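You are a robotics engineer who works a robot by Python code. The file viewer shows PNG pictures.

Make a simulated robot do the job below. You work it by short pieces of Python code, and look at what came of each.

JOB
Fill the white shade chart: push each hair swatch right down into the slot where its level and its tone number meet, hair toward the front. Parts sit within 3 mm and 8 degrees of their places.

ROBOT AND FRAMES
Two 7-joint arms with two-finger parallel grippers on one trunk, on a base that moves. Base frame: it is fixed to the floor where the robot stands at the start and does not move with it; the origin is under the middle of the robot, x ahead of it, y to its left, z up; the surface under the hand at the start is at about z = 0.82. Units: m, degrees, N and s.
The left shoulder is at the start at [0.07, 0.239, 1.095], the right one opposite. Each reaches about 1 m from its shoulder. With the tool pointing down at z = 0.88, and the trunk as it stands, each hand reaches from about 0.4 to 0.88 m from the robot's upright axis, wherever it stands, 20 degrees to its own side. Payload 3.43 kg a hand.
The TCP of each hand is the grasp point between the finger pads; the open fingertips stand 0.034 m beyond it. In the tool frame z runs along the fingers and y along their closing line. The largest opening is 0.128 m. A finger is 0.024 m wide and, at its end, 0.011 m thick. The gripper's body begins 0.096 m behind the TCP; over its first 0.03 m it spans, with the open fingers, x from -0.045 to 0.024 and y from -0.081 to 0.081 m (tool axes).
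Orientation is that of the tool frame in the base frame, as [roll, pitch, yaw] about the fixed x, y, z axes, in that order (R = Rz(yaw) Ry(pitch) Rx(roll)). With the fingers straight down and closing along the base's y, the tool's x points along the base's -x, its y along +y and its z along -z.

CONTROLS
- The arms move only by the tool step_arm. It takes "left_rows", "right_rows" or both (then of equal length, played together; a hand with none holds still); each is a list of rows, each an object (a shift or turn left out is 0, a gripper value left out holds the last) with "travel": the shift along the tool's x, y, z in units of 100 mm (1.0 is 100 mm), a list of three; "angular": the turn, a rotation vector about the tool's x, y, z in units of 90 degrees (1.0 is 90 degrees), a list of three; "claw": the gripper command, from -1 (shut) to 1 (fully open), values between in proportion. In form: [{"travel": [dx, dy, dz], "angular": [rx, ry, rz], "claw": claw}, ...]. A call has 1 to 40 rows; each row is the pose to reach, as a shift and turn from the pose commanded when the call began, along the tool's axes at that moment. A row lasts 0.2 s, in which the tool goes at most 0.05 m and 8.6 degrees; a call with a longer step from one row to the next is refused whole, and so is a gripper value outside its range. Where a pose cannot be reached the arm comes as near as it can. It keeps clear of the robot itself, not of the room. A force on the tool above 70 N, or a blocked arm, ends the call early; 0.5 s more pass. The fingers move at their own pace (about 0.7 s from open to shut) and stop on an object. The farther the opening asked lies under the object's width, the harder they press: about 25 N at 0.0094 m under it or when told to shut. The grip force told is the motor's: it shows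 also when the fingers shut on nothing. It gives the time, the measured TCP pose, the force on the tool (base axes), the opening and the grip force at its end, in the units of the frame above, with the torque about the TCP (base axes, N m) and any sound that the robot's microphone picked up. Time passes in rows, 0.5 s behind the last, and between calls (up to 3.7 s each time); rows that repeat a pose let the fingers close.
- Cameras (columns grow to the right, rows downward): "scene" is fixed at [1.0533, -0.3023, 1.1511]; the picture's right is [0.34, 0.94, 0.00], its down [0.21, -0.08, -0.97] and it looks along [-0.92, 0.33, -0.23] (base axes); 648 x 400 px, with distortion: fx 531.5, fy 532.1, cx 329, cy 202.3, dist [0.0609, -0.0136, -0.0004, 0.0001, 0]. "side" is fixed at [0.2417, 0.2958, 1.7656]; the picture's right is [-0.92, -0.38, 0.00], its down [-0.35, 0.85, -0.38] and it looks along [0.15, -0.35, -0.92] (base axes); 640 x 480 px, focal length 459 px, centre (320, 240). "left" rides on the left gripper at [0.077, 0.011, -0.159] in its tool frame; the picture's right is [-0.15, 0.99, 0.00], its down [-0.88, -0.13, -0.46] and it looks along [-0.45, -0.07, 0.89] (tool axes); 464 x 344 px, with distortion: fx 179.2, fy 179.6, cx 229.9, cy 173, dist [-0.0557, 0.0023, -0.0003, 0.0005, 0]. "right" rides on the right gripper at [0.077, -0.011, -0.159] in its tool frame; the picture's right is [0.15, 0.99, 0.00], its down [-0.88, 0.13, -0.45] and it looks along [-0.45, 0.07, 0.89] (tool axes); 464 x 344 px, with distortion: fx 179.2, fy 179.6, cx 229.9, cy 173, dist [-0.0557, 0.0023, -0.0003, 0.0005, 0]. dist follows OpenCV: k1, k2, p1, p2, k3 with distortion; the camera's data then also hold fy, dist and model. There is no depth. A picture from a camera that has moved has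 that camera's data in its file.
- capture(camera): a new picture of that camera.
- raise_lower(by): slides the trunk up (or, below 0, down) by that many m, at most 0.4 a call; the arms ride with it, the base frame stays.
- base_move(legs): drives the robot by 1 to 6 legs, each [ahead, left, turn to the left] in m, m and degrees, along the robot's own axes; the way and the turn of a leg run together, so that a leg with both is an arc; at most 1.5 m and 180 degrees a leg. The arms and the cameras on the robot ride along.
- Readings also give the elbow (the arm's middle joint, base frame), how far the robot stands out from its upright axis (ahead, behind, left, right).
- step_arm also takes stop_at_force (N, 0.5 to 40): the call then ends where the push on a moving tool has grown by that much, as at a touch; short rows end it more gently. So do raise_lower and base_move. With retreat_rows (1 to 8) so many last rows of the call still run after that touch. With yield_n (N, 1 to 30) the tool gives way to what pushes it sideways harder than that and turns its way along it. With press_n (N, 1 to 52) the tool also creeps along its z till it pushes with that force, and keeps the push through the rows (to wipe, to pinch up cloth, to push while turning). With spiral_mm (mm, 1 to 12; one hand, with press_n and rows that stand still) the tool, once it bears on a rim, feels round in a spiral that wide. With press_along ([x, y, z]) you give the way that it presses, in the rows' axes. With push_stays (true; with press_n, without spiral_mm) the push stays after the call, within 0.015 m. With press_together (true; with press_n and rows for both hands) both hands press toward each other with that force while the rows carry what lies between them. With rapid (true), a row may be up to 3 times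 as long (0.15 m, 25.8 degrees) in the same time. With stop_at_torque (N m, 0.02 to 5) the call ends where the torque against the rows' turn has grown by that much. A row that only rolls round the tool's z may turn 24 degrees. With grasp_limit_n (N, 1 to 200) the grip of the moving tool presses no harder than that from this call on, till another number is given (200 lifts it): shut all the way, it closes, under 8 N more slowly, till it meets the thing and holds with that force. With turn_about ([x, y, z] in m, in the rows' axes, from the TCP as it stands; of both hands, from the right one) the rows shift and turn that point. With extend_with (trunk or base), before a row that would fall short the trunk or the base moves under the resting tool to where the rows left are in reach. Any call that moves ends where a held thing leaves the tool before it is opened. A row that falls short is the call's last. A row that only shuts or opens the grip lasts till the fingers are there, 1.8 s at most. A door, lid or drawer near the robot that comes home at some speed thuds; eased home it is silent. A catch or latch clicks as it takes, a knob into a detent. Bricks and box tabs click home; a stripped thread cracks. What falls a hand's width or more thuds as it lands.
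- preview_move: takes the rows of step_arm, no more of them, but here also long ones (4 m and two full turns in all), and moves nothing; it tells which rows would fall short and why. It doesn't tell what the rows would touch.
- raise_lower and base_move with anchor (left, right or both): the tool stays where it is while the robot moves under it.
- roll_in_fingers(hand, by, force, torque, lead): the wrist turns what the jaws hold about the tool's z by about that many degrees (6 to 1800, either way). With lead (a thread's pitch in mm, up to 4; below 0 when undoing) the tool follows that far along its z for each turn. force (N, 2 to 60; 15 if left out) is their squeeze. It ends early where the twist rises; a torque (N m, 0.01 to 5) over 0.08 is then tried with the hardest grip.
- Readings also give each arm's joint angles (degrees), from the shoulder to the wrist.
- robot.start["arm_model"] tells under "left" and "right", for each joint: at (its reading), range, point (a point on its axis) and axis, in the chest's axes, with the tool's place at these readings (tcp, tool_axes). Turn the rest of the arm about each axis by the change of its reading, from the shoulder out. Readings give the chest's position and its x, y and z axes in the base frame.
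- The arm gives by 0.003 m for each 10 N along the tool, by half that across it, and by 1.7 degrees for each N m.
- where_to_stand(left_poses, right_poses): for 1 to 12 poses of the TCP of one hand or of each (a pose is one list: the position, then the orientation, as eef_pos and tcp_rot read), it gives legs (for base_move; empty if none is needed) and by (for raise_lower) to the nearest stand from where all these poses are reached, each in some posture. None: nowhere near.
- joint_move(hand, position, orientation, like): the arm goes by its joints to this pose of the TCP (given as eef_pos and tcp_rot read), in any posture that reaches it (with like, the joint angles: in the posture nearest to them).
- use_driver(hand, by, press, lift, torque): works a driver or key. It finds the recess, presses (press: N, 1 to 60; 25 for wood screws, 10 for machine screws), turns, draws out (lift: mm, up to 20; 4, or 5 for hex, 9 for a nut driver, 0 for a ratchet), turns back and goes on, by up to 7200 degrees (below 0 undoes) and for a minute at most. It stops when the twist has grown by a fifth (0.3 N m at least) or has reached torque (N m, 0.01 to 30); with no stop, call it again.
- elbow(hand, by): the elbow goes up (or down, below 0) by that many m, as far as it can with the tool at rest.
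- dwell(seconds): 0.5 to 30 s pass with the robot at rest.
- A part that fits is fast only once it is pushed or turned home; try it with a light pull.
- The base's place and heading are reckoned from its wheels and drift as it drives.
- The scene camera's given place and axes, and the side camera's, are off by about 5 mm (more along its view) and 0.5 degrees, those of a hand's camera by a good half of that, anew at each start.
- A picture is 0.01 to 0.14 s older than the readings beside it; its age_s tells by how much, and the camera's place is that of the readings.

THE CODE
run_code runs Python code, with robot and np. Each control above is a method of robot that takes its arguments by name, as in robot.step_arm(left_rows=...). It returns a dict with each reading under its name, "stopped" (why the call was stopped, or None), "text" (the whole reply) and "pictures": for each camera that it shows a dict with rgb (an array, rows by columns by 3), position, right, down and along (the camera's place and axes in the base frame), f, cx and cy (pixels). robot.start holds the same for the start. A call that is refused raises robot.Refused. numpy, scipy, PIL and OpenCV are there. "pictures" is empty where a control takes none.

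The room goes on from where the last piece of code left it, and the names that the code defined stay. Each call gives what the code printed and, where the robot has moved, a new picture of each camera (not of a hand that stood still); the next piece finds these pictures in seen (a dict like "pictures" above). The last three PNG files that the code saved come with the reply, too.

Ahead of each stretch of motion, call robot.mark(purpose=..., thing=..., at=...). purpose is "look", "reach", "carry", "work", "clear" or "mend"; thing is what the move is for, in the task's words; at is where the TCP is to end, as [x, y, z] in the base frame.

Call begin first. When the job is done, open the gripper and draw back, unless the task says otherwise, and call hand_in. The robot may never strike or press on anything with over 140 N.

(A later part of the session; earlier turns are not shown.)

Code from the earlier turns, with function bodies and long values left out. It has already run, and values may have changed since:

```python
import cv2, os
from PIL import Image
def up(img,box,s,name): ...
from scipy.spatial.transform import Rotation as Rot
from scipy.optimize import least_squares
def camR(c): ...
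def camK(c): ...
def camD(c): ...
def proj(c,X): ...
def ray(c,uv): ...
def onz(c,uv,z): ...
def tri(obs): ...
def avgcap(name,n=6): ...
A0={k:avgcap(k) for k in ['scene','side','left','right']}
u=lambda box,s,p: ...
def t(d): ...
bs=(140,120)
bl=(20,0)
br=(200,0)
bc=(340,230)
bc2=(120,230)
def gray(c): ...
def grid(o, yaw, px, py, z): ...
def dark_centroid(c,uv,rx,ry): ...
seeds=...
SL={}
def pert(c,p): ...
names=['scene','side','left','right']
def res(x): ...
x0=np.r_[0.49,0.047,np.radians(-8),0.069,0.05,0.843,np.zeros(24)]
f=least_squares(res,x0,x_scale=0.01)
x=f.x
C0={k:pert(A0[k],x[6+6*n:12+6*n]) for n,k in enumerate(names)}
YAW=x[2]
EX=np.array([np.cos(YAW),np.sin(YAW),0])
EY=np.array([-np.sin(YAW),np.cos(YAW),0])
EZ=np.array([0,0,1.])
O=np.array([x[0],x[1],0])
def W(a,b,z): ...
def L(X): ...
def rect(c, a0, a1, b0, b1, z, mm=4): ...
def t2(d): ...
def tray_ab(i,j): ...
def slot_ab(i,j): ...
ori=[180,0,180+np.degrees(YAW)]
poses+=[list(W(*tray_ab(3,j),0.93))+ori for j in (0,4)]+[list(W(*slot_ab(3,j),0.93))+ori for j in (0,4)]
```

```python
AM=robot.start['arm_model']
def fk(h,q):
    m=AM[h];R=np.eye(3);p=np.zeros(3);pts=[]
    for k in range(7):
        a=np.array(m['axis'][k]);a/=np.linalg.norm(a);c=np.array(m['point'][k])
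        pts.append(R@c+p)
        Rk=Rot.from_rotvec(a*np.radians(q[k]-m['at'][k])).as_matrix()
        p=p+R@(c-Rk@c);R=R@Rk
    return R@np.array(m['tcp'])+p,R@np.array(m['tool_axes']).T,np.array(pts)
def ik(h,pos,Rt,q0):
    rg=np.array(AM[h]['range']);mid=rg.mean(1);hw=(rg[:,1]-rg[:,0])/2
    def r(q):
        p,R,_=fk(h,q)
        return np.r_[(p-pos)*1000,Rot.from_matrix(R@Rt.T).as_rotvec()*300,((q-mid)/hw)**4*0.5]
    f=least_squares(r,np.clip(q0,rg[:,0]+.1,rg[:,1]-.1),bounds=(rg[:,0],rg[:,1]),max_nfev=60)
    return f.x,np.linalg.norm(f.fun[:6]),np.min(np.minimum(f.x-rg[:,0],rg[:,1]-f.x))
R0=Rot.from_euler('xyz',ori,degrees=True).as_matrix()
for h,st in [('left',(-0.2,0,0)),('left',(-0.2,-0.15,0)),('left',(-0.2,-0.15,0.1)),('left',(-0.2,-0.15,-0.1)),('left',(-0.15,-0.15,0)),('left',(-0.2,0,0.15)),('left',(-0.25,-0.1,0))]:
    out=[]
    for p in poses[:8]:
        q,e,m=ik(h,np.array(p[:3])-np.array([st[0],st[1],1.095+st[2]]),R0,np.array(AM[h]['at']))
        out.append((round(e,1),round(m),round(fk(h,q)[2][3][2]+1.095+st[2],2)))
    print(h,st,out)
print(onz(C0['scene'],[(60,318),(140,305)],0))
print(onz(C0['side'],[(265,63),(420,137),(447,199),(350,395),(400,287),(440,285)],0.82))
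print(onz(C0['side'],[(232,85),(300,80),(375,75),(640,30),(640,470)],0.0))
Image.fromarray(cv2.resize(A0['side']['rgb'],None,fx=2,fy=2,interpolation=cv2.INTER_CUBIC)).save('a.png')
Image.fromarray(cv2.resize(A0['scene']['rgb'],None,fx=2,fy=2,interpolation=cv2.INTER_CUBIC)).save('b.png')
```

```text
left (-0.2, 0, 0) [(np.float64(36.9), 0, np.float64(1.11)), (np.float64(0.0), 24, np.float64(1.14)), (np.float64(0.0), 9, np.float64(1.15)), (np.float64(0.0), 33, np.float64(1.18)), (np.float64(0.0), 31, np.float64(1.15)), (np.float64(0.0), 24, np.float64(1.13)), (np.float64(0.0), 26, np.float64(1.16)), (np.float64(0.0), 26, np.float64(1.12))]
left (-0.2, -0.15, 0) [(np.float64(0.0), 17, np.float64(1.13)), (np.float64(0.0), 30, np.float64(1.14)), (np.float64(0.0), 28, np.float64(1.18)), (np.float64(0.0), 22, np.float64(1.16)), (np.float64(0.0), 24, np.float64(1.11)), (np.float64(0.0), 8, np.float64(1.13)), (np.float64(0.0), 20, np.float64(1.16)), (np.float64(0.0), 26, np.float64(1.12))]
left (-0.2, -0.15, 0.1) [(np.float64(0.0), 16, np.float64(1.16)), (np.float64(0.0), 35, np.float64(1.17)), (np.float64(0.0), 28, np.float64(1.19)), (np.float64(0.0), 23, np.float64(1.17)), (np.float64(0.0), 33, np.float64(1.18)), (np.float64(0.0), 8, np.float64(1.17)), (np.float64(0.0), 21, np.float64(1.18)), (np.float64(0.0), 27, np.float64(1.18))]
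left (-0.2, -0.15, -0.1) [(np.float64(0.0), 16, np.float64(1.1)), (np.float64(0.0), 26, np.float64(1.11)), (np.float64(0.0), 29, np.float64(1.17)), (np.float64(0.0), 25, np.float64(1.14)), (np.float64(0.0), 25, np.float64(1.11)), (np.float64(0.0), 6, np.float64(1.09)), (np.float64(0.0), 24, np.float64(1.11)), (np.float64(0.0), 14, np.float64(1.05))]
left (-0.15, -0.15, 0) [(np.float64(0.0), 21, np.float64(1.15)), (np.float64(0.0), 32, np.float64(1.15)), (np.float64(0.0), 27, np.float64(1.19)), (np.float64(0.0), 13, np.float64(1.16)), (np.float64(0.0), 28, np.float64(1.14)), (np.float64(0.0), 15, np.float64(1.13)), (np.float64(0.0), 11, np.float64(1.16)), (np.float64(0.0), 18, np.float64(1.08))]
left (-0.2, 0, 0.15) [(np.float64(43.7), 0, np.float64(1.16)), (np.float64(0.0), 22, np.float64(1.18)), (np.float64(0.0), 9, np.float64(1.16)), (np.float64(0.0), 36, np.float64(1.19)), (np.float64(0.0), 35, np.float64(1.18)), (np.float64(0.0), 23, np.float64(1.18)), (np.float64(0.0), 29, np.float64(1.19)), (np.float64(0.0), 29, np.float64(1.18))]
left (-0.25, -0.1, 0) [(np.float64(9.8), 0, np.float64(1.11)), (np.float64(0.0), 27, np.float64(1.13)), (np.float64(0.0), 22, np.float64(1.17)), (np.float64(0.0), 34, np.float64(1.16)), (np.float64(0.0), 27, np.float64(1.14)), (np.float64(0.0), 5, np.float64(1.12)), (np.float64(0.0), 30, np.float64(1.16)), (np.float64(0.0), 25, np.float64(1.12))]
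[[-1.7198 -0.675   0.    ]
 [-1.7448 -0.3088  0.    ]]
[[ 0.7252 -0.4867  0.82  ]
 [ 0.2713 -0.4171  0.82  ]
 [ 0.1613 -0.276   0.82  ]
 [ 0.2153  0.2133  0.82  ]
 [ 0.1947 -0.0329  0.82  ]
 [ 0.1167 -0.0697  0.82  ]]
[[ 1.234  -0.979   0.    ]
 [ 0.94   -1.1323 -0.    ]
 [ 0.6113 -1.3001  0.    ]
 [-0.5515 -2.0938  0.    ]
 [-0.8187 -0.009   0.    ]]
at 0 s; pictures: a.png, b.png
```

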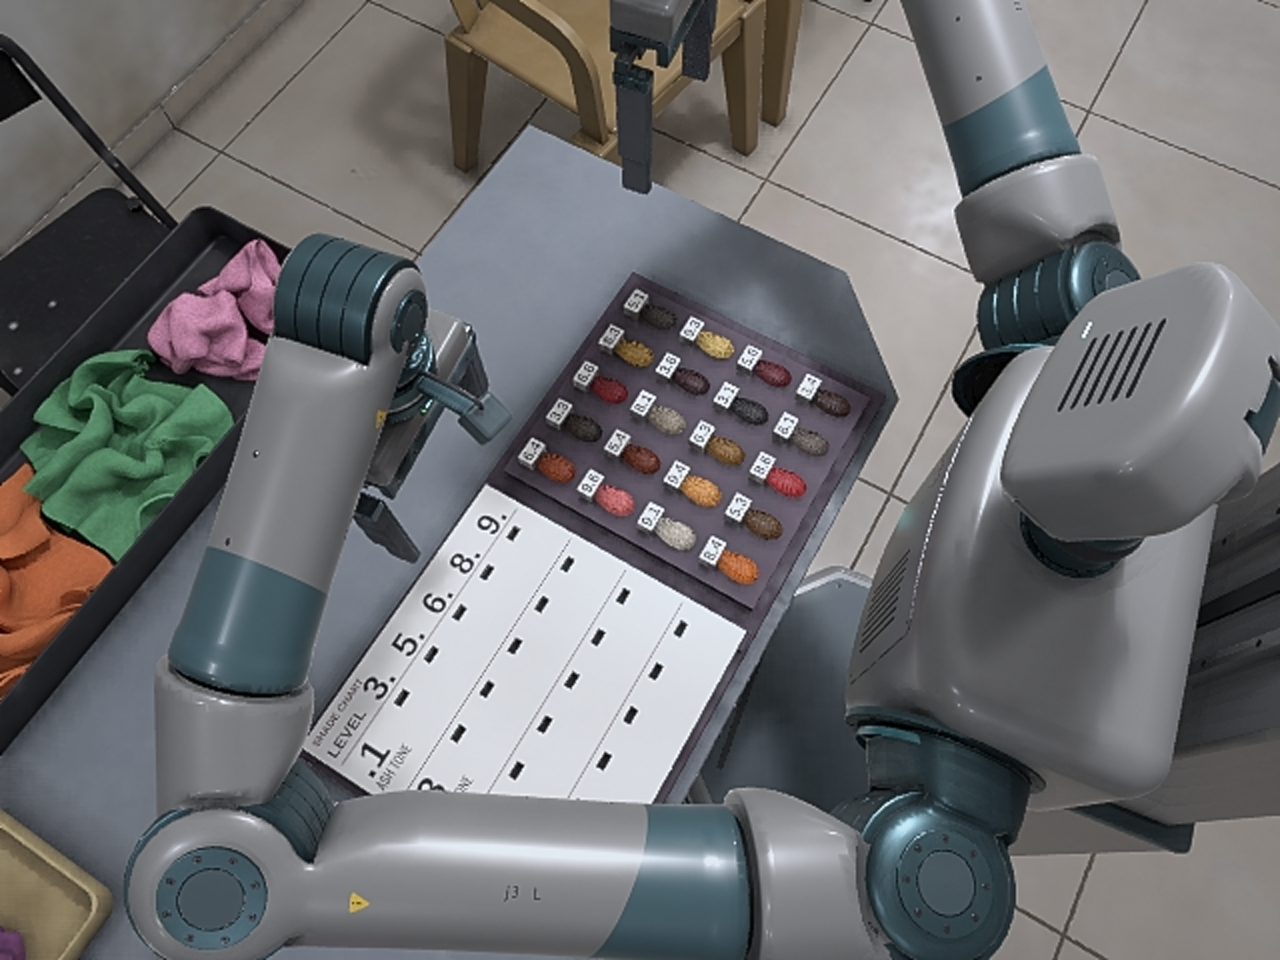

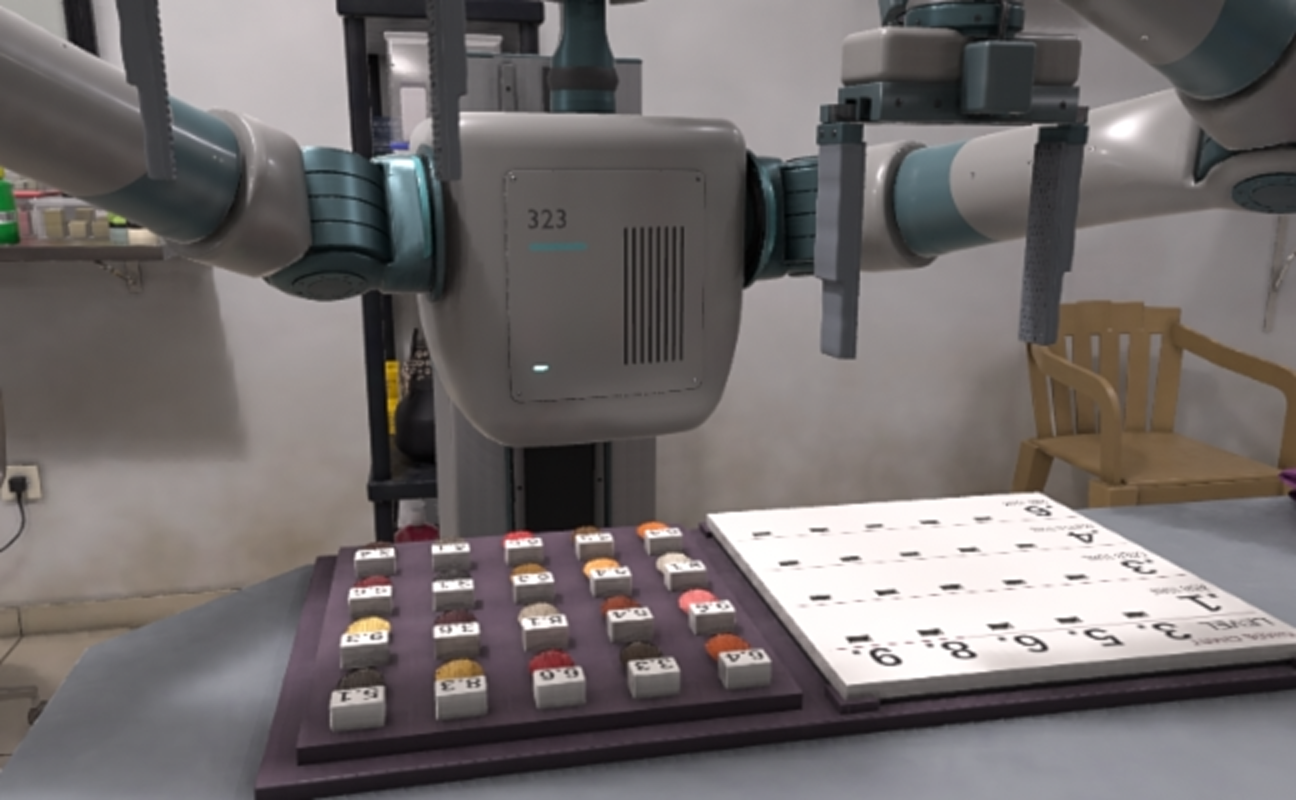

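```python
def evalst(bx,by,hd,dz=0):
    Rb=Rot.from_euler('z',hd,degrees=True).as_matrix();out=[];q=np.array(AM['left']['at'])
    for p in poses[:8]:
        q,e,m=ik('left',Rb.T@(np.array(p[:3])-np.array([bx,by,1.095+dz])),Rb.T@R0,np.array(AM['left']['at']))
        out.append(int(m) if e<1 else -1)
    rh=Rb@np.array([0.45,-0.266,0])+[bx,by,0];lh=Rb@np.array([0.516,0.087,0])+[bx,by,0]
    print((bx,by,hd),out,'right hand',rh[:2],'left hand',lh[:2])
for s in [(-0.17,-0.12,0),(-0.18,-0.1,-8),(-0.2,-0.08,-15),(-0.22,-0.05,-20),(-0.2,0,-20),(-0.2,-0.1,-20),(-0.22,-0.05,-15),(-0.18,-0.05,-15)]: evalst(*s)
```

```text
(-0.17, -0.12, 0) [15, 31, 23, 18, 27, 16, 15, 19] right hand [ 0.28  -0.386] left hand [ 0.346 -0.033]
(-0.18, -0.1, -8) [23, 29, 29, 14, 29, 20, 11, 20] right hand [ 0.2286 -0.426 ] left hand [ 0.3431 -0.0857]
(-0.2, -0.08, -15) [29, 22, 33, 14, 28, 22, 10, 18] right hand [ 0.1658 -0.4534] left hand [ 0.3209 -0.1295]
(-0.22, -0.05, -20) [30, 23, 36, 15, 27, 23, 11, 18] right hand [ 0.1119 -0.4539] left hand [ 0.2946 -0.1447]
(-0.2, 0, -20) [25, 29, 31, 16, 25, 24, 10, 12] right hand [ 0.1319 -0.4039] left hand [ 0.3146 -0.0947]
(-0.2, -0.1, -20) [32, 28, 26, 9, 25, 20, 6, 17] right hand [ 0.1319 -0.5039] left hand [ 0.3146 -0.1947]
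(-0.22, -0.05, -15) [23, 23, 32, 19, 28, 23, 14, 20] right hand [ 0.1458 -0.4234] left hand [ 0.3009 -0.0995]
(-0.18, -0.05, -15) [26, 28, 31, 13, 25, 25, 7, 13] right hand [ 0.1858 -0.4234] left hand [ 0.3409 -0.0995]
at 0 s; pictures: none, as the robot has not moved
```

```python
robot.mark(purpose='reach',thing='hair swatches in the tray',at=[0.29,-0.12,1.07])
r=robot.base_move(legs=[[-0.225,-0.08,-16]])
print(r['text'])
```

```text
clock: 2.1
left_eef_pos: [0.2872, -0.1074, 1.0753]
left_tcp_rot: [179.9, -0.1, 164.2]
left_contact_force: [0.1, -0.5, 0.6]
left_torque: [0.01, -0.02, -0.01]
left_grip_width: 0.128
left_finger_force: 0.1
left_joint angles: [99.2, 24.4, -66.7, 106.7, -73.2, 113.0, -92.6]
left_elbow: [0.3263, 0.2, 1.1709]
right_eef_pos: [0.13, -0.4262, 1.1729]
right_tcp_rot: [180.0, 0.0, 164.1]
right_contact_force: [0.0, 0.5, -0.1]
right_torque: [0.01, -0.01, -0.02]
right_grip_width: 0.1279
right_finger_force: 0.0
right_joint angles: [118.9, 48.9, -74.6, 111.5, -55.8, 115.1, -106.8]
right_elbow: [-0.0572, -0.6569, 1.2495]
trunk travel left (down, up): [-0.575, 0.365]
robot x, y, heading: [-0.2328, -0.0464, -15.8]
stands out: [0.57, 0.299, 0.464, 0.621]
chest position: [-0.2264, -0.049, 1.0942]
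chest axes: [[0.9621, -0.2727, -0.0029], [0.2727, 0.9621, 0.0013], [0.0024, -0.002, 1.0]]
at 2 s; pictures: scene, right, left, side
```

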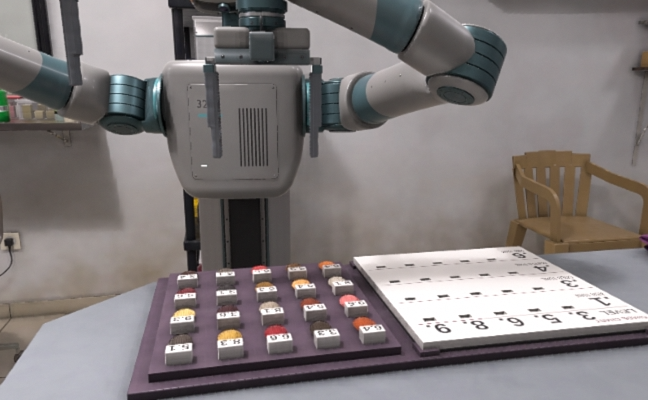

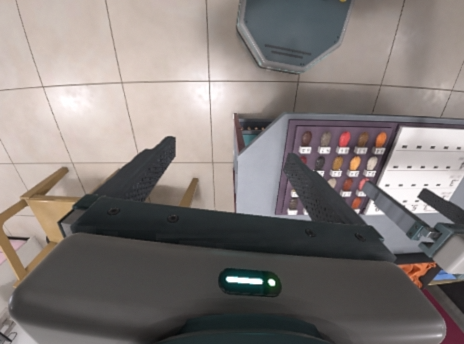

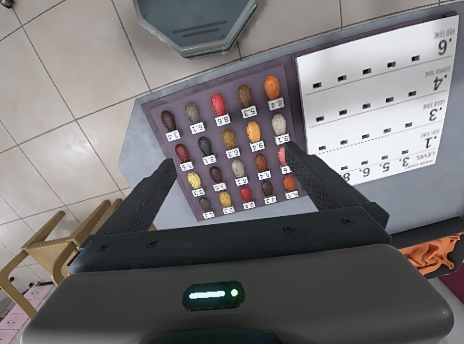

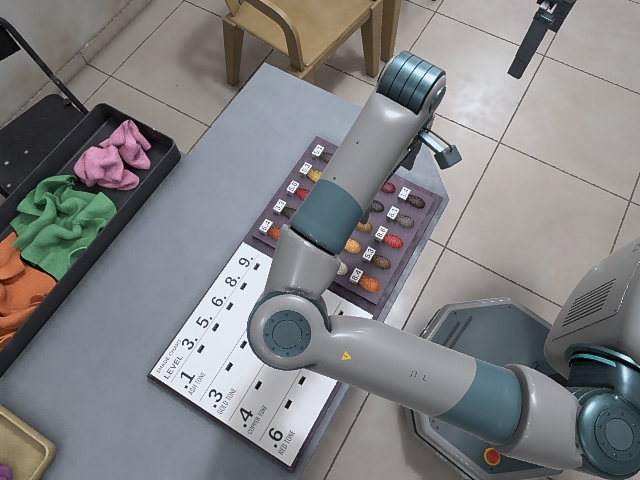

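```python
ST=r
A1={k:avgcap(k,4) for k in ['left','right']}
def pose(r,h='left'): return np.array(r[h+'_eef_pos']),Rot.from_euler('xyz',r[h+'_tcp_rot'],degrees=True).as_matrix()
p,R=pose(r)
c=A1['left'];print(R.T@(c['position']-p),(camR(c)@R))
p0,R_0=pose(robot.start);c=A0['left'];print(R_0.T@(c['position']-p0),(camR(c)@R_0))
print(repr(r['left_eef_pos']),repr(r['left_tcp_rot']))
im=rect(A1['left'],-0.29,0.07,-0.35,0.29,0.847,2)
for i in range(4):
    for j in range(5):
        a,b=slot_ab(i,j);cv2.drawMarker(im,(int((0.29-b)*2000),int((0.07-a)*2000)),(255,0,0),0,8,1)
Image.fromarray(im).save('a.png')
im=rect(A1['left'],-0.29,0.07,-0.35,0.0,0.858,3)
for i in range(4):
    for j in range(5):
        a,b=tray_ab(i,j);cv2.rectangle(im,(int((0.0-b-0.014)*3000),int((0.07-a-0.009)*3000)),(int((0.0-b+0.014)*3000),int((0.07-a+0.009)*3000)),(255,0,0),1)
Image.fromarray(im).save('b.png')
```

```text
[ 0.0762  0.011  -0.1596] [[-0.1478  0.9891  0.0008]
 [-0.8786 -0.1309 -0.4594]
 [-0.4541 -0.0686  0.8882]]
[ 0.0786  0.0103 -0.1625] [[-0.1463  0.9893 -0.0014]
 [-0.8804 -0.1309 -0.4556]
 [-0.4509 -0.0655  0.8901]]
[0.2872, -0.1074, 1.0753] [179.9, -0.1, 164.2]
at 2 s; pictures: a.png, b.png
```

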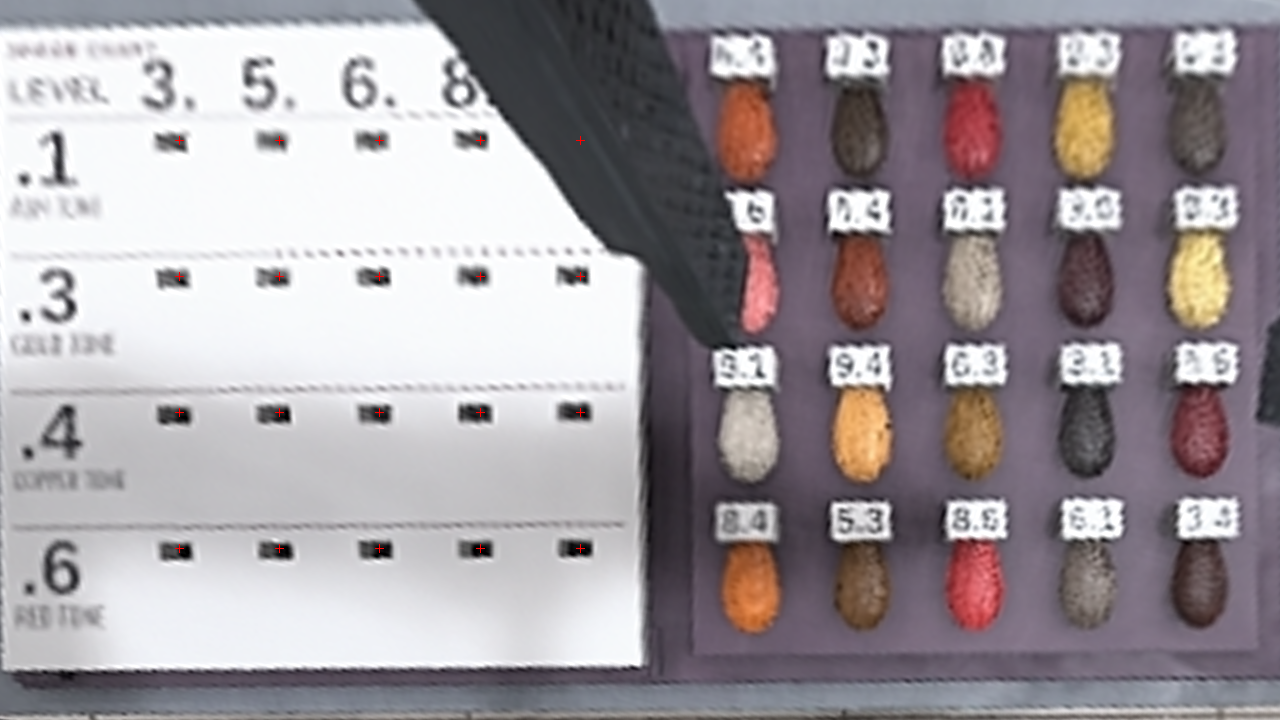

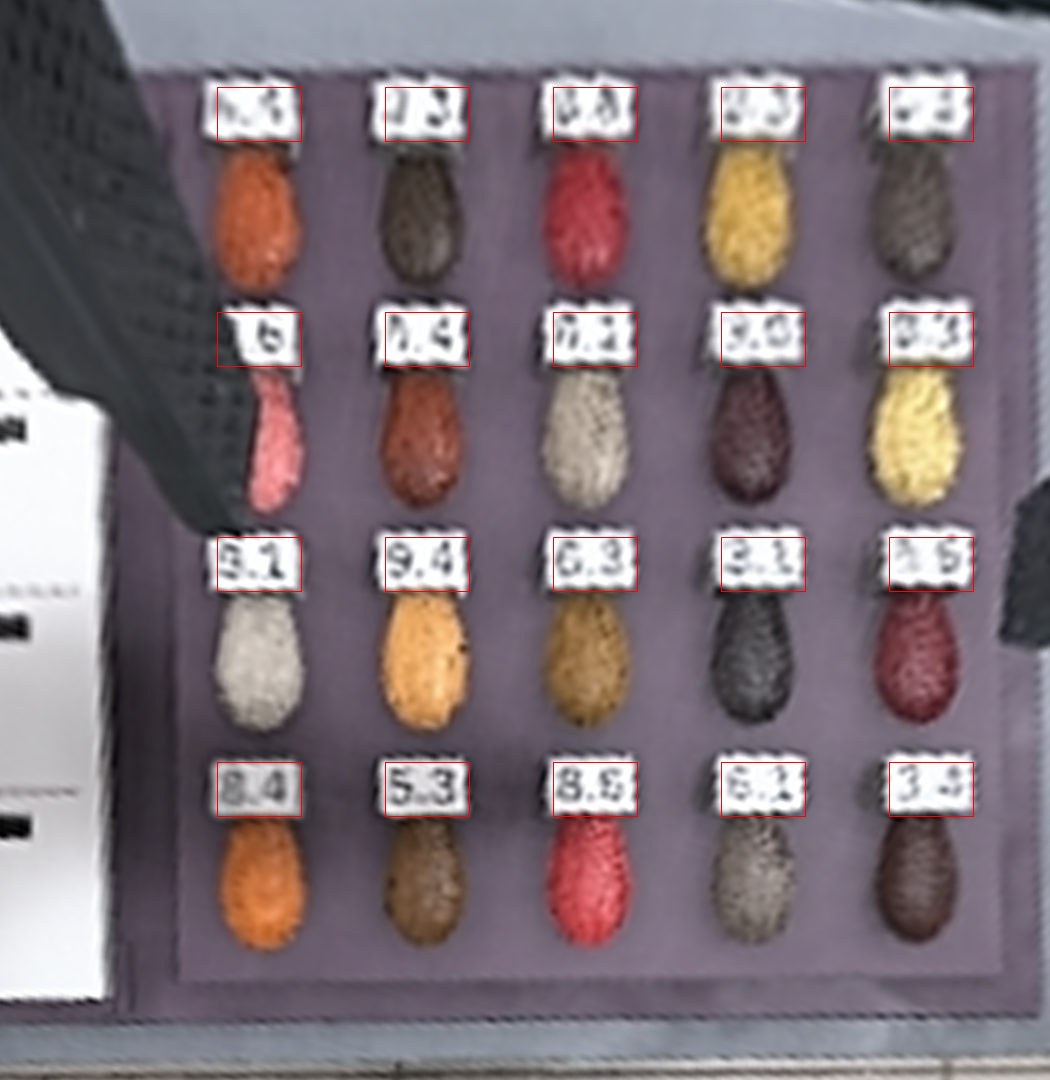

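```python
RB=np.array([EX,EY,EZ]).T           # board axes in base
RN=np.diag([-1.,1,-1])              # tool down, closing along b
def claw(w): return float(np.clip(w/0.064-1,-1,1))
CMD={'p':L(p),'R':RB.T@R,'w':0.128}  # commanded pose, board frame
LOG=[]
def rows_from(pts):
    out=[]
    for (pp,RR,w) in pts:
        d=CMD['R'].T@(np.array(pp)-CMD['p']);rv=Rot.from_matrix(CMD['R'].T@RR).as_rotvec()
        out.append({'travel':[float(v) for v in d*10],'angular':[float(v) for v in rv/(np.pi/2)],'claw':claw(w)})
    return out
def play(pts,**kw):
    global ST
    r=robot.step_arm(left_rows=rows_from(pts),**kw);ST=r
    CMD['p'],CMD['R'],CMD['w']=np.array(pts[-1][0],float),pts[-1][1],pts[-1][2]
    pm,Rm=pose(r);LOG.append((CMD['p'].copy(),CMD['R'].copy(),r))
    e=Rot.from_matrix(RB.T@Rm@RN.T).as_rotvec()
    print('t',r['clock'],'cmd',CMD['p']*1000,'read',np.round(L(pm)*1000,1),'rot',np.round(np.degrees(e),1),'F',np.round(RB.T@np.array(r['left_contact_force']),1),'T',r['left_torque'],'w',r['left_grip_width'],r['left_finger_force'],'stop',r['stopped'])
    return r
def ease(n): s=np.arange(1,n+1)/n; return 0.5-0.5*np.cos(np.pi*s)
def line(p1,R1=None,w=None,n=None,v=0.04):
    p0,Ra,w0=CMD['p'],CMD['R'],CMD['w'];p1=np.array(p1,float)
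    R1=Ra if R1 is None else R1;w=w0 if w is None else w
    if n is None: n=max(2,int(np.ceil(np.linalg.norm(p1-p0)*np.pi/2/v)))
    rv=Rot.from_matrix(Ra.T@R1).as_rotvec()
    return [(p0+(p1-p0)*s,Ra@Rot.from_rotvec(rv*s).as_matrix(),w0+(w-w0)*s) for s in ease(n)]
def mark(purpose,thing,pp): robot.mark(purpose=purpose,thing=thing,at=[round(float(v),4) for v in W(*pp)])
tgt=np.r_[tray_ab(3,4)+[0.001,0.001],0.915]
pts=line(tgt,Rot.from_euler('z',0.3,degrees=True).as_matrix()@RN,0.040)
print(robot.preview_move(left_rows=rows_from(pts))['text'])
mark('reach','hair swatch 8.4',tgt)
r=play(pts);print(r['text']);print(r['pictures'].keys())
```

```text
every row is in reach
t 4.9 cmd [-192.3  -85.5  915. ] read [-189.   -82.9  914.2] rot [-0.2 -0.   0.2] F [-0.4  0.2 -0.2] T [0.03, -0.02, 0.0] w 0.0399 0.1 stop None
clock: 4.9
left_eef_pos: [0.2941, -0.007, 0.9142]
left_tcp_rot: [-179.8, 0.0, 172.1]
left_contact_force: [-0.4, 0.3, -0.2]
left_torque: [0.03, -0.02, 0.0]
left_grip_width: 0.0399
left_finger_force: 0.1
left_joint angles: [92.7, 43.0, -83.8, 124.1, -83.9, 95.4, -90.7]
left_elbow: [0.2973, 0.3309, 1.1139]
right_eef_pos: [0.1311, -0.4254, 1.1726]
right_tcp_rot: [180.0, -0.1, 164.1]
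right_contact_force: [0.7, 0.3, 0.2]
right_torque: [-0.01, -0.04, 0.01]
right_grip_width: 0.1279
right_finger_force: 0.1
right_joint angles: [118.7, 49.0, -74.6, 111.7, -55.9, 115.0, -106.8]
right_elbow: [-0.0551, -0.6587, 1.2522]
left joints allow a turn about the tool's z of: [80.0, -260.0]
trunk travel left (down, up): [-0.575, 0.365]
robot x, y, heading: [-0.2327, -0.0464, -15.8]
stands out: [0.537, 0.299, 0.58, 0.62]
chest position: [-0.2246, -0.0497, 1.0971]
chest axes: [[0.9622, -0.2722, -0.0037], [0.2723, 0.9622, 0.0003], [0.0035, -0.0013, 1.0]]
dict_keys([])
at 5 s; pictures: scene, left, side
```

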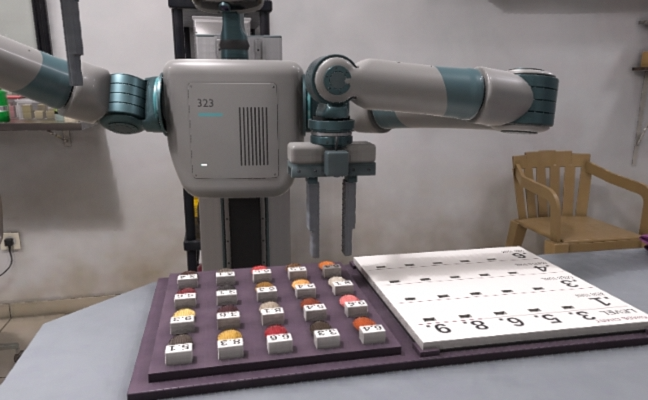

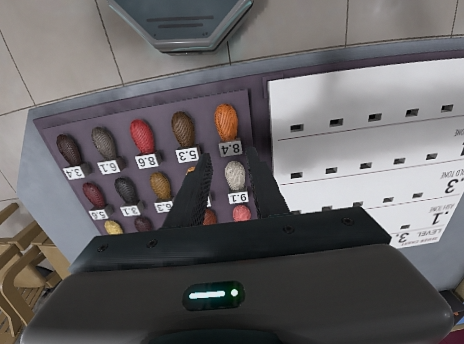

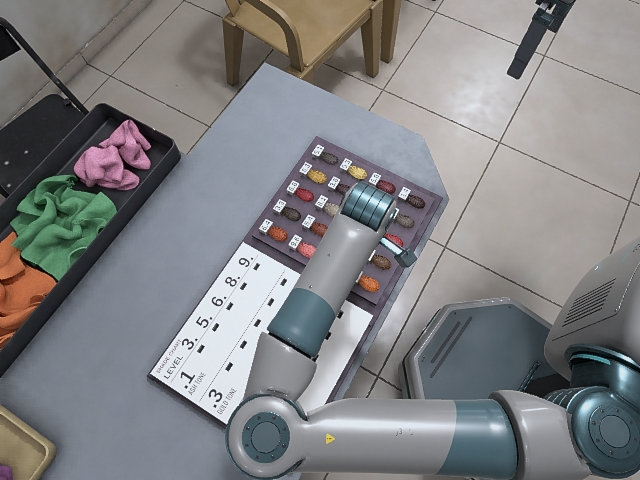

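```python
A2={k:avgcap(k,5) for k in ['left','scene','side']}
up(A2['left']['rgb'],(150,90,330,230),8,'a.png')
up(A2['left']['rgb'],(270,70,464,240),7,'b.png')
up(A2['scene']['rgb'],(280,190,400,300),10,'c.png')
```

```text
at 5 s; pictures: a.png, b.png, c.png
```

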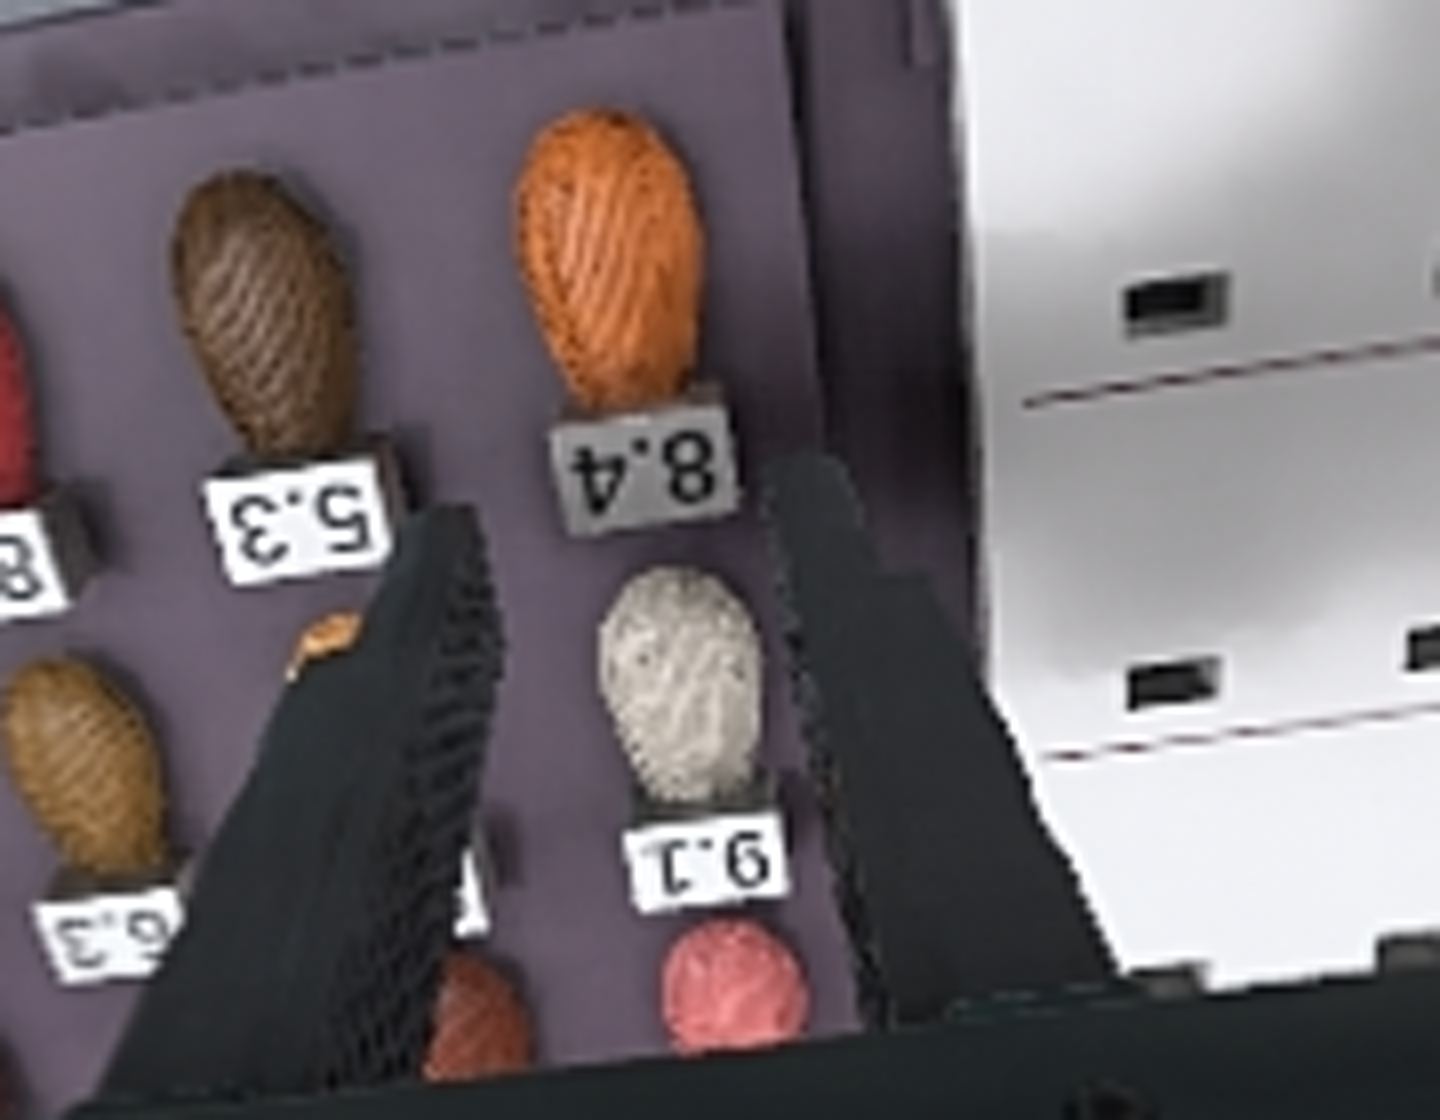

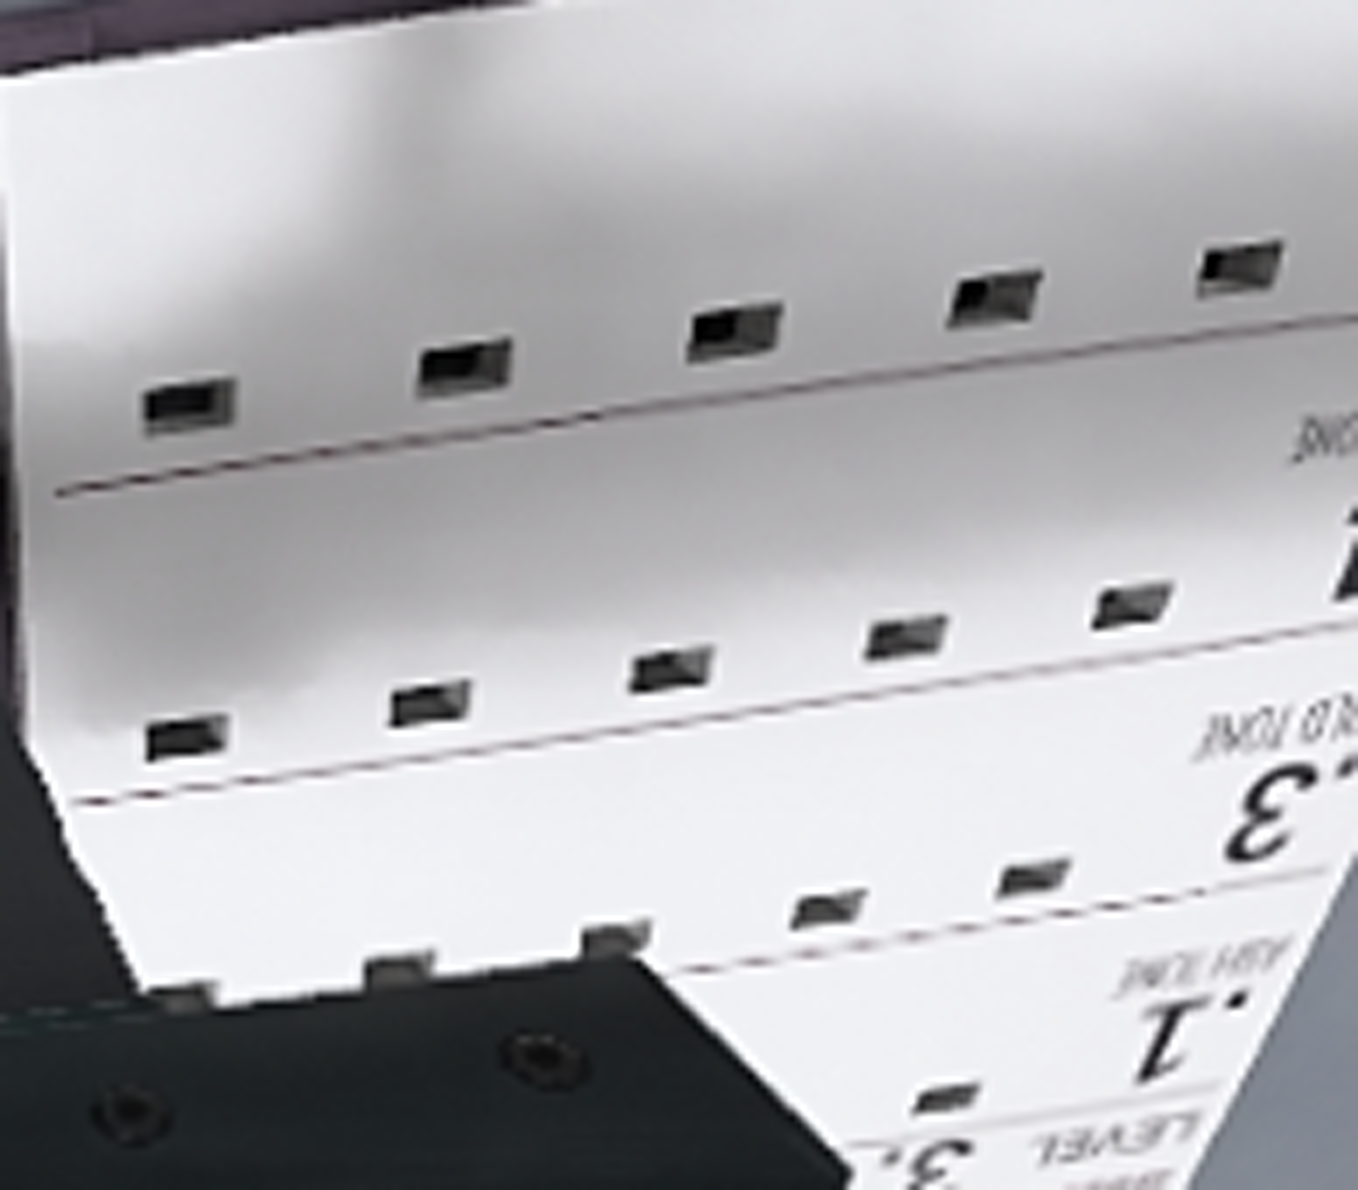

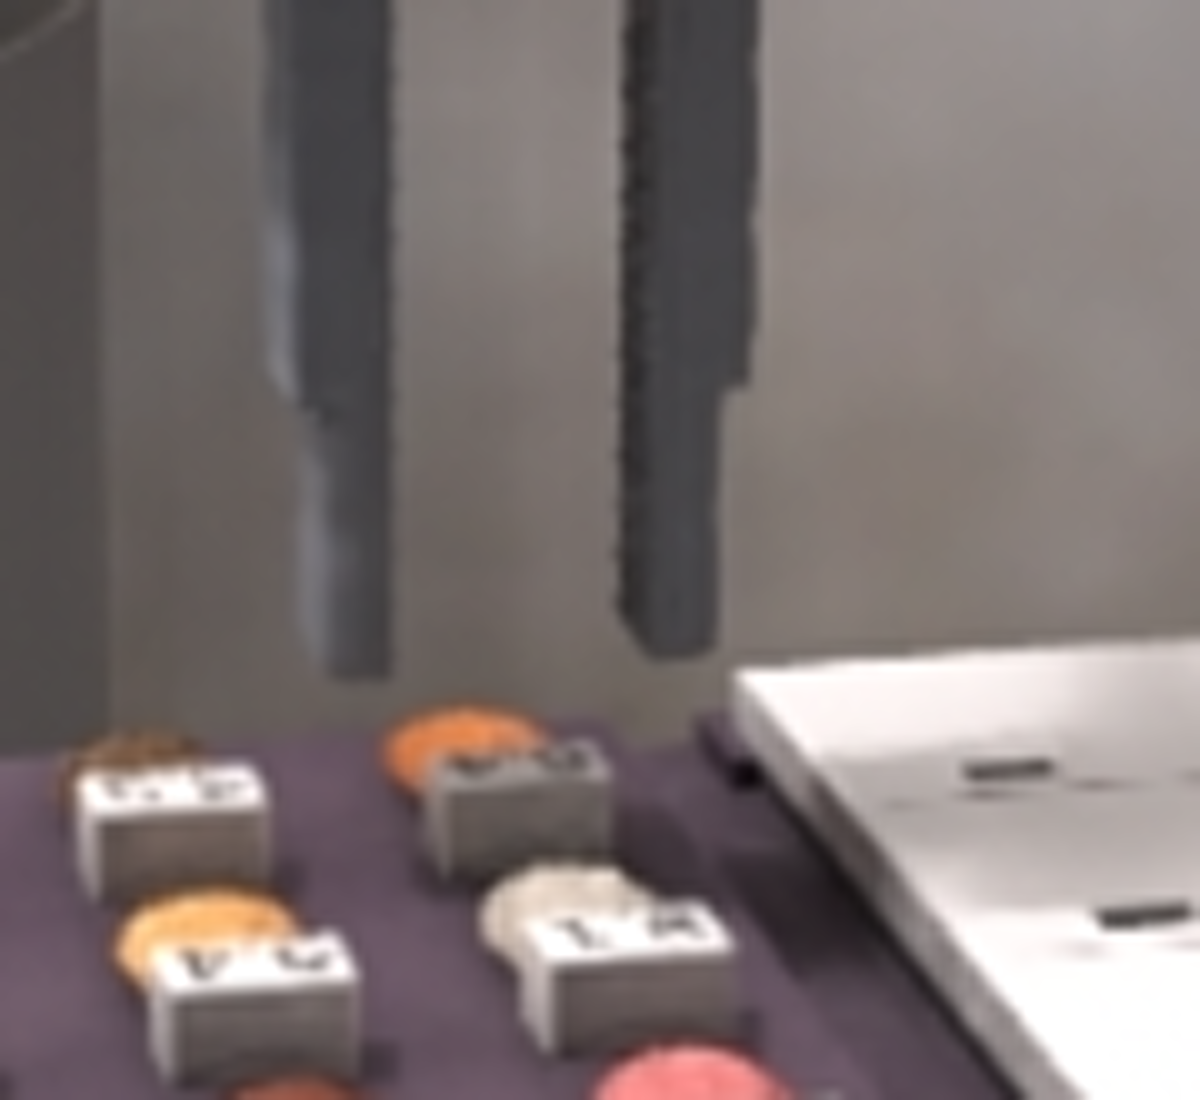

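```python
from scipy.ndimage import map_coordinates, gaussian_filter1d
def toB(c):
    c2=dict(c);c2['position']=L(c['position'])
    for a in('right','down','along'): c2[a]=RB.T@c[a]
    c2['g']=c['rgb'].astype(float).mean(2);return c2
def samp(c,X):
    uv=proj(c,X.reshape(-1,3));H,Wd=c['g'].shape
    if uv[:,0].min()<1 or uv[:,1].min()<1 or uv[:,0].max()>Wd-2 or uv[:,1].max()>H-2: return None
    if 'gs' not in c:
        from scipy.ndimage import spline_filter
        c['gs']=spline_filter(c['g'],3)
    return map_coordinates(c['gs'],[uv[:,1],uv[:,0]],order=3,prefilter=False).reshape(X.shape[:-1])
def edge(c,cen,ax,sg,h,hl,sign,rng):
    # edge at cen+sg*h along axis ax; sign=+1: brighter outward
    s=np.arange(-rng-0.001,rng+0.00101,0.0001);t=np.linspace(-hl,hl,15)
    X=np.zeros((len(s),len(t),3))+cen
    X[...,ax]+=sg*(h+s[:,None]);X[...,1-ax]+=t[None,:]
    v=samp(c,X)
    if v is None: return None
    pr=v.mean(1);g=sign*gaussian_filter1d(pr,3,order=1,mode='nearest')*10
    k=10+np.argmax(g[10:-10])
    if k in(10,len(s)-11): return None
    w=np.clip(g-0.6*g[k],0,None);lo=k;hi=k
    while lo>0 and w[lo-1]>0: lo-=1
    while hi<len(s)-1 and w[hi+1]>0: hi+=1
    return (w[lo:hi+1]*s[lo:hi+1]).sum()/w[lo:hi+1].sum(),g[k]
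def meas_rect(c,cen,ha,hb,sign,rng=0.003,gmin=10):
    cen=np.array(cen,float)
    for it in range(2):
        E=[edge(c,cen,0,1,ha,hb*0.7,sign,rng),edge(c,cen,0,-1,ha,hb*0.7,sign,rng),edge(c,cen,1,1,hb,ha*0.6,sign,rng),edge(c,cen,1,-1,hb,ha*0.6,sign,rng)]
        if any(e is None or e[1]<gmin for e in E): return None
        cen=cen+[(E[0][0]-E[1][0])/2,(E[2][0]-E[3][0])/2,0]
    return cen,np.array([2*ha+E[0][0]+E[1][0],2*hb+E[2][0]+E[3][0]])
GEO={'ZC':0.847,'ZB':0.8582,'ta':0.0317,'tb':-0.3105}
def tray_ab(i,j): return np.array([GEO['ta']-0.075*i,GEO['tb']+0.056*j])
INTRAY={(i,j) for i in range(4) for j in range(5)};INCHART=set()
def feats():
    F=[]
    for (i,j) in INTRAY: F.append((('T',i,j),np.r_[tray_ab(i,j),GEO['ZB']],0.009,0.014,-1))
    for i in range(4):
        for j in range(5):
            if (i,j) in INCHART: F.append((('C',i,j),np.r_[slot_ab(i,j),GEO.get('ZK',0.865)],0.009,0.014,-1))
            else: F.append((('S',i,j),np.r_[slot_ab(i,j),GEO['ZC']],0.004,0.008,1))
    return F
def observe(c,rng=0.003,tol=0.0025,F=None):
    obs=[]
    for key,X,ha,hb,sg in (feats() if F is None else F):
        if (X-c['position'])@c['along']<0.05: continue
        m=meas_rect(c,X,ha,hb,sg,rng)
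        if m is None or np.abs(m[1]-[2*ha,2*hb]).max()>tol: continue
        obs.append((key,X,proj(c,m[0])[0],m[1]))
    return obs
def pnp(c,obs,sp=0.005,sr=0.6):
    X=np.array([o[1] for o in obs]);uv=np.array([o[2] for o in obs])
    f=least_squares(lambda p:np.r_[((proj(pert(c,p),X)-uv)/0.15).ravel(),p[:3]/sp,p[3:]/np.radians(sr)],np.zeros(6),loss='soft_l1',x_scale=0.001)
    c2=pert(c,f.x);return c2,proj(c2,X)-uv
def fitcam(c,show=False):
    for rng in(0.005,0.003,0.002):
        obs=observe(c,rng);c,e=pnp(c,obs)
    if show:
        for o,ee in zip(obs,e): print(o[0],np.round(o[3]*1000,1),np.round(ee,2))
    print('n',len(obs),'rms px',np.sqrt((e**2).mean()).round(3),'cam',c['position']*1000)
    return c,obs
c2,o2=fitcam(toB(A2['left']),True)
print(toB(A2['left'])['position']*1000,camR(c2)@RN)
c1,o1=fitcam(toB(A1['left']));c0,o0=fitcam(toB(A0['left']))
```

```text
code13:27: RuntimeWarning: invalid value encountered in scalar divide
  return (w[lo:hi+1]*s[lo:hi+1]).sum()/w[lo:hi+1].sum(),g[k]
('T', 3, 4) [18.  27.9] [0.07 0.06]
('T', 3, 1) [17.8 27.7] [-0.06  0.03]
('T', 2, 2) [17.9 27.6] [ 0.11 -0.03]
('T', 3, 0) [18.1 27.8] [-0.2  -0.03]
('T', 3, 3) [17.5 27.5] [ 0.1  -0.07]
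('T', 2, 4) [17.8 27.9] [0.22 0.11]
('T', 2, 1) [17.9 27.9] [0.2  0.07]
('T', 3, 2) [17.8 27.5] [ 0.04 -0.  ]
('T', 2, 0) [18.2 28. ] [-0.03 -0.12]
('S', 0, 4) [ 8.5 16.2] [ 0.1  -0.05]
('S', 1, 3) [ 8.5 15.9] [-0.03  0.02]
('S', 1, 4) [ 8.  16.4] [-0.04  0.05]
('S', 2, 0) [ 8.5 16.5] [-0.18  0.05]
('S', 2, 1) [ 8.6 16. ] [-0.09  0.05]
('S', 2, 2) [ 8.6 16.2] [0.01 0.14]
('S', 2, 3) [ 8.3 16.5] [0.05 0.03]
('S', 2, 4) [ 8.8 16.4] [-0.12  0.08]
('S', 3, 0) [ 8.7 16.2] [-0.14  0.  ]
('S', 3, 1) [ 8.8 16.5] [-0.09 -0.18]
('S', 3, 2) [ 8.9 16.3] [-0.01 -0.09]
('S', 3, 3) [ 8.7 16.2] [ 0.09 -0.08]
('S', 3, 4) [ 8.7 16.5] [ 0.03 -0.04]
n 22 rms px 0.095 cam [-266.5467  -75.0748 1073.1617]
[-268.1111  -73.0162 1075.    ] [[-0.153   0.9882  0.0021]
 [-0.8819 -0.1356 -0.4516]
 [-0.4458 -0.0708  0.8922]]
n 38 rms px 0.102 cam [-256.0601 -163.9147 1233.6611]
n 31 rms px 0.125 cam [ -61.0175   38.74   1233.143 ]
at 5 s; pictures: none, as the robot has not moved
```

```python
import warnings;warnings.simplefilter('ignore')
_edge=edge
def edge(*a):
    e=_edge(*a)
    return None if e is None or not np.isfinite(e[0]) else e
cr0,or0=fitcam(toB(C0['right']));cs0,os0=fitcam(toB(C0['side']))
views=[(c0,o0),(c1,o1),(c2,o2),(cs0,os0)]
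def res(x):
    r=[]
    for n,(c,obs) in enumerate(views):
        X=[]
        for o in obs:
            k,i,j=o[0]
            if k=='T':
                v=np.array([-x[4]*i,x[5]*j]);X.append([x[0]+v[0]-x[3]*v[1],x[1]+v[1]+x[3]*v[0],x[2]])
            else: X.append([-x[6]*i,0.05*j,0.847])
        r+=list((proj(pert(c,x[7+6*n:13+6*n]),X)-np.array([o[2] for o in obs])).ravel()/0.1)
    return np.array(r)
f=least_squares(res,np.r_[0.0317,-0.3105,0.8582,0,0.075,0.056,0.068,np.zeros(6*len(views))],loss='soft_l1',x_scale=0.001)
print(f.x[:7]*1000,np.sqrt(np.diag(np.linalg.inv(f.jac.T@f.jac)))[:7]*1000,np.sqrt(np.mean(f.fun**2)))
for n,(c,o) in enumerate(views): print(pert(c,f.x[7+6*n:13+6*n])['position']*1000)
# hand camera in the tool frame
def toolcam(c,pos,M):
    d=dict(c);d['position']=np.array(pos);d['right'],d['down'],d['along']=M;return d
Mn=np.array([[-0.147,0.9892,0],[-0.8805,-0.131,-0.4555],[-0.4505,-0.067,0.8902]]);U,S,Vt=np.linalg.svd(Mn);Mn=U@Vt
def drawf(img,tc,w,box,s,name):
    x0,y0,x1,y1=box;im=cv2.resize((255*(img[y0:y1,x0:x1]/255.)**0.6).astype(np.uint8),None,fx=s,fy=s,interpolation=cv2.INTER_CUBIC)
    for sg in(1,-1):
        for seg in ([(0.012,0,0.034),(0.012,0,-0.06)],[(-0.012,0,0.034),(-0.012,0,-0.03)],[(0.012,0,0.034),(-0.012,0,0.034)],[(0.012,0,0.034),(0.012,0.011,0.034)],[(0.012,0.011,0.034),(0.012,0.011,0.0)]):
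            X=np.array([[a,sg*(w/2+b),z] for a,b,z in seg]);q=(proj(tc,X)-[x0,y0]+0.5)*s-0.5
            cv2.line(im,tuple(np.round(q[0]).astype(int)),tuple(np.round(q[1]).astype(int)),(255,255,0),1)
    Image.fromarray(im).save(name)
tc=toolcam(A2['left'],[0.077,0.011,-0.159],Mn)
drawf(A2['left']['rgb'],tc,0.04,(160,130,300,230),10,'a.png')
drawf(A0['left']['rgb'],tc,0.128,(110,125,350,230),6,'b.png')
```

```text
n 40 rms px 0.092 cam [ -70.8239 -340.7191 1333.8342]
n 39 rms px 0.058 cam [-284.8393  210.6326 1766.7166]
[  32.0327 -311.224   857.7103    0.1499   75.0035   56.0412   67.9827] [0.2038 0.3147 0.2764 0.4514 0.0647 0.0633 0.0447] 0.7630696707336
[ -61.2905   38.4111 1233.5096]
[-255.3514 -164.9554 1234.1723]
[-266.2865  -75.4888 1073.4631]
[-283.5052  212.343  1767.0461]
at 5 s; pictures: a.png, b.png
```

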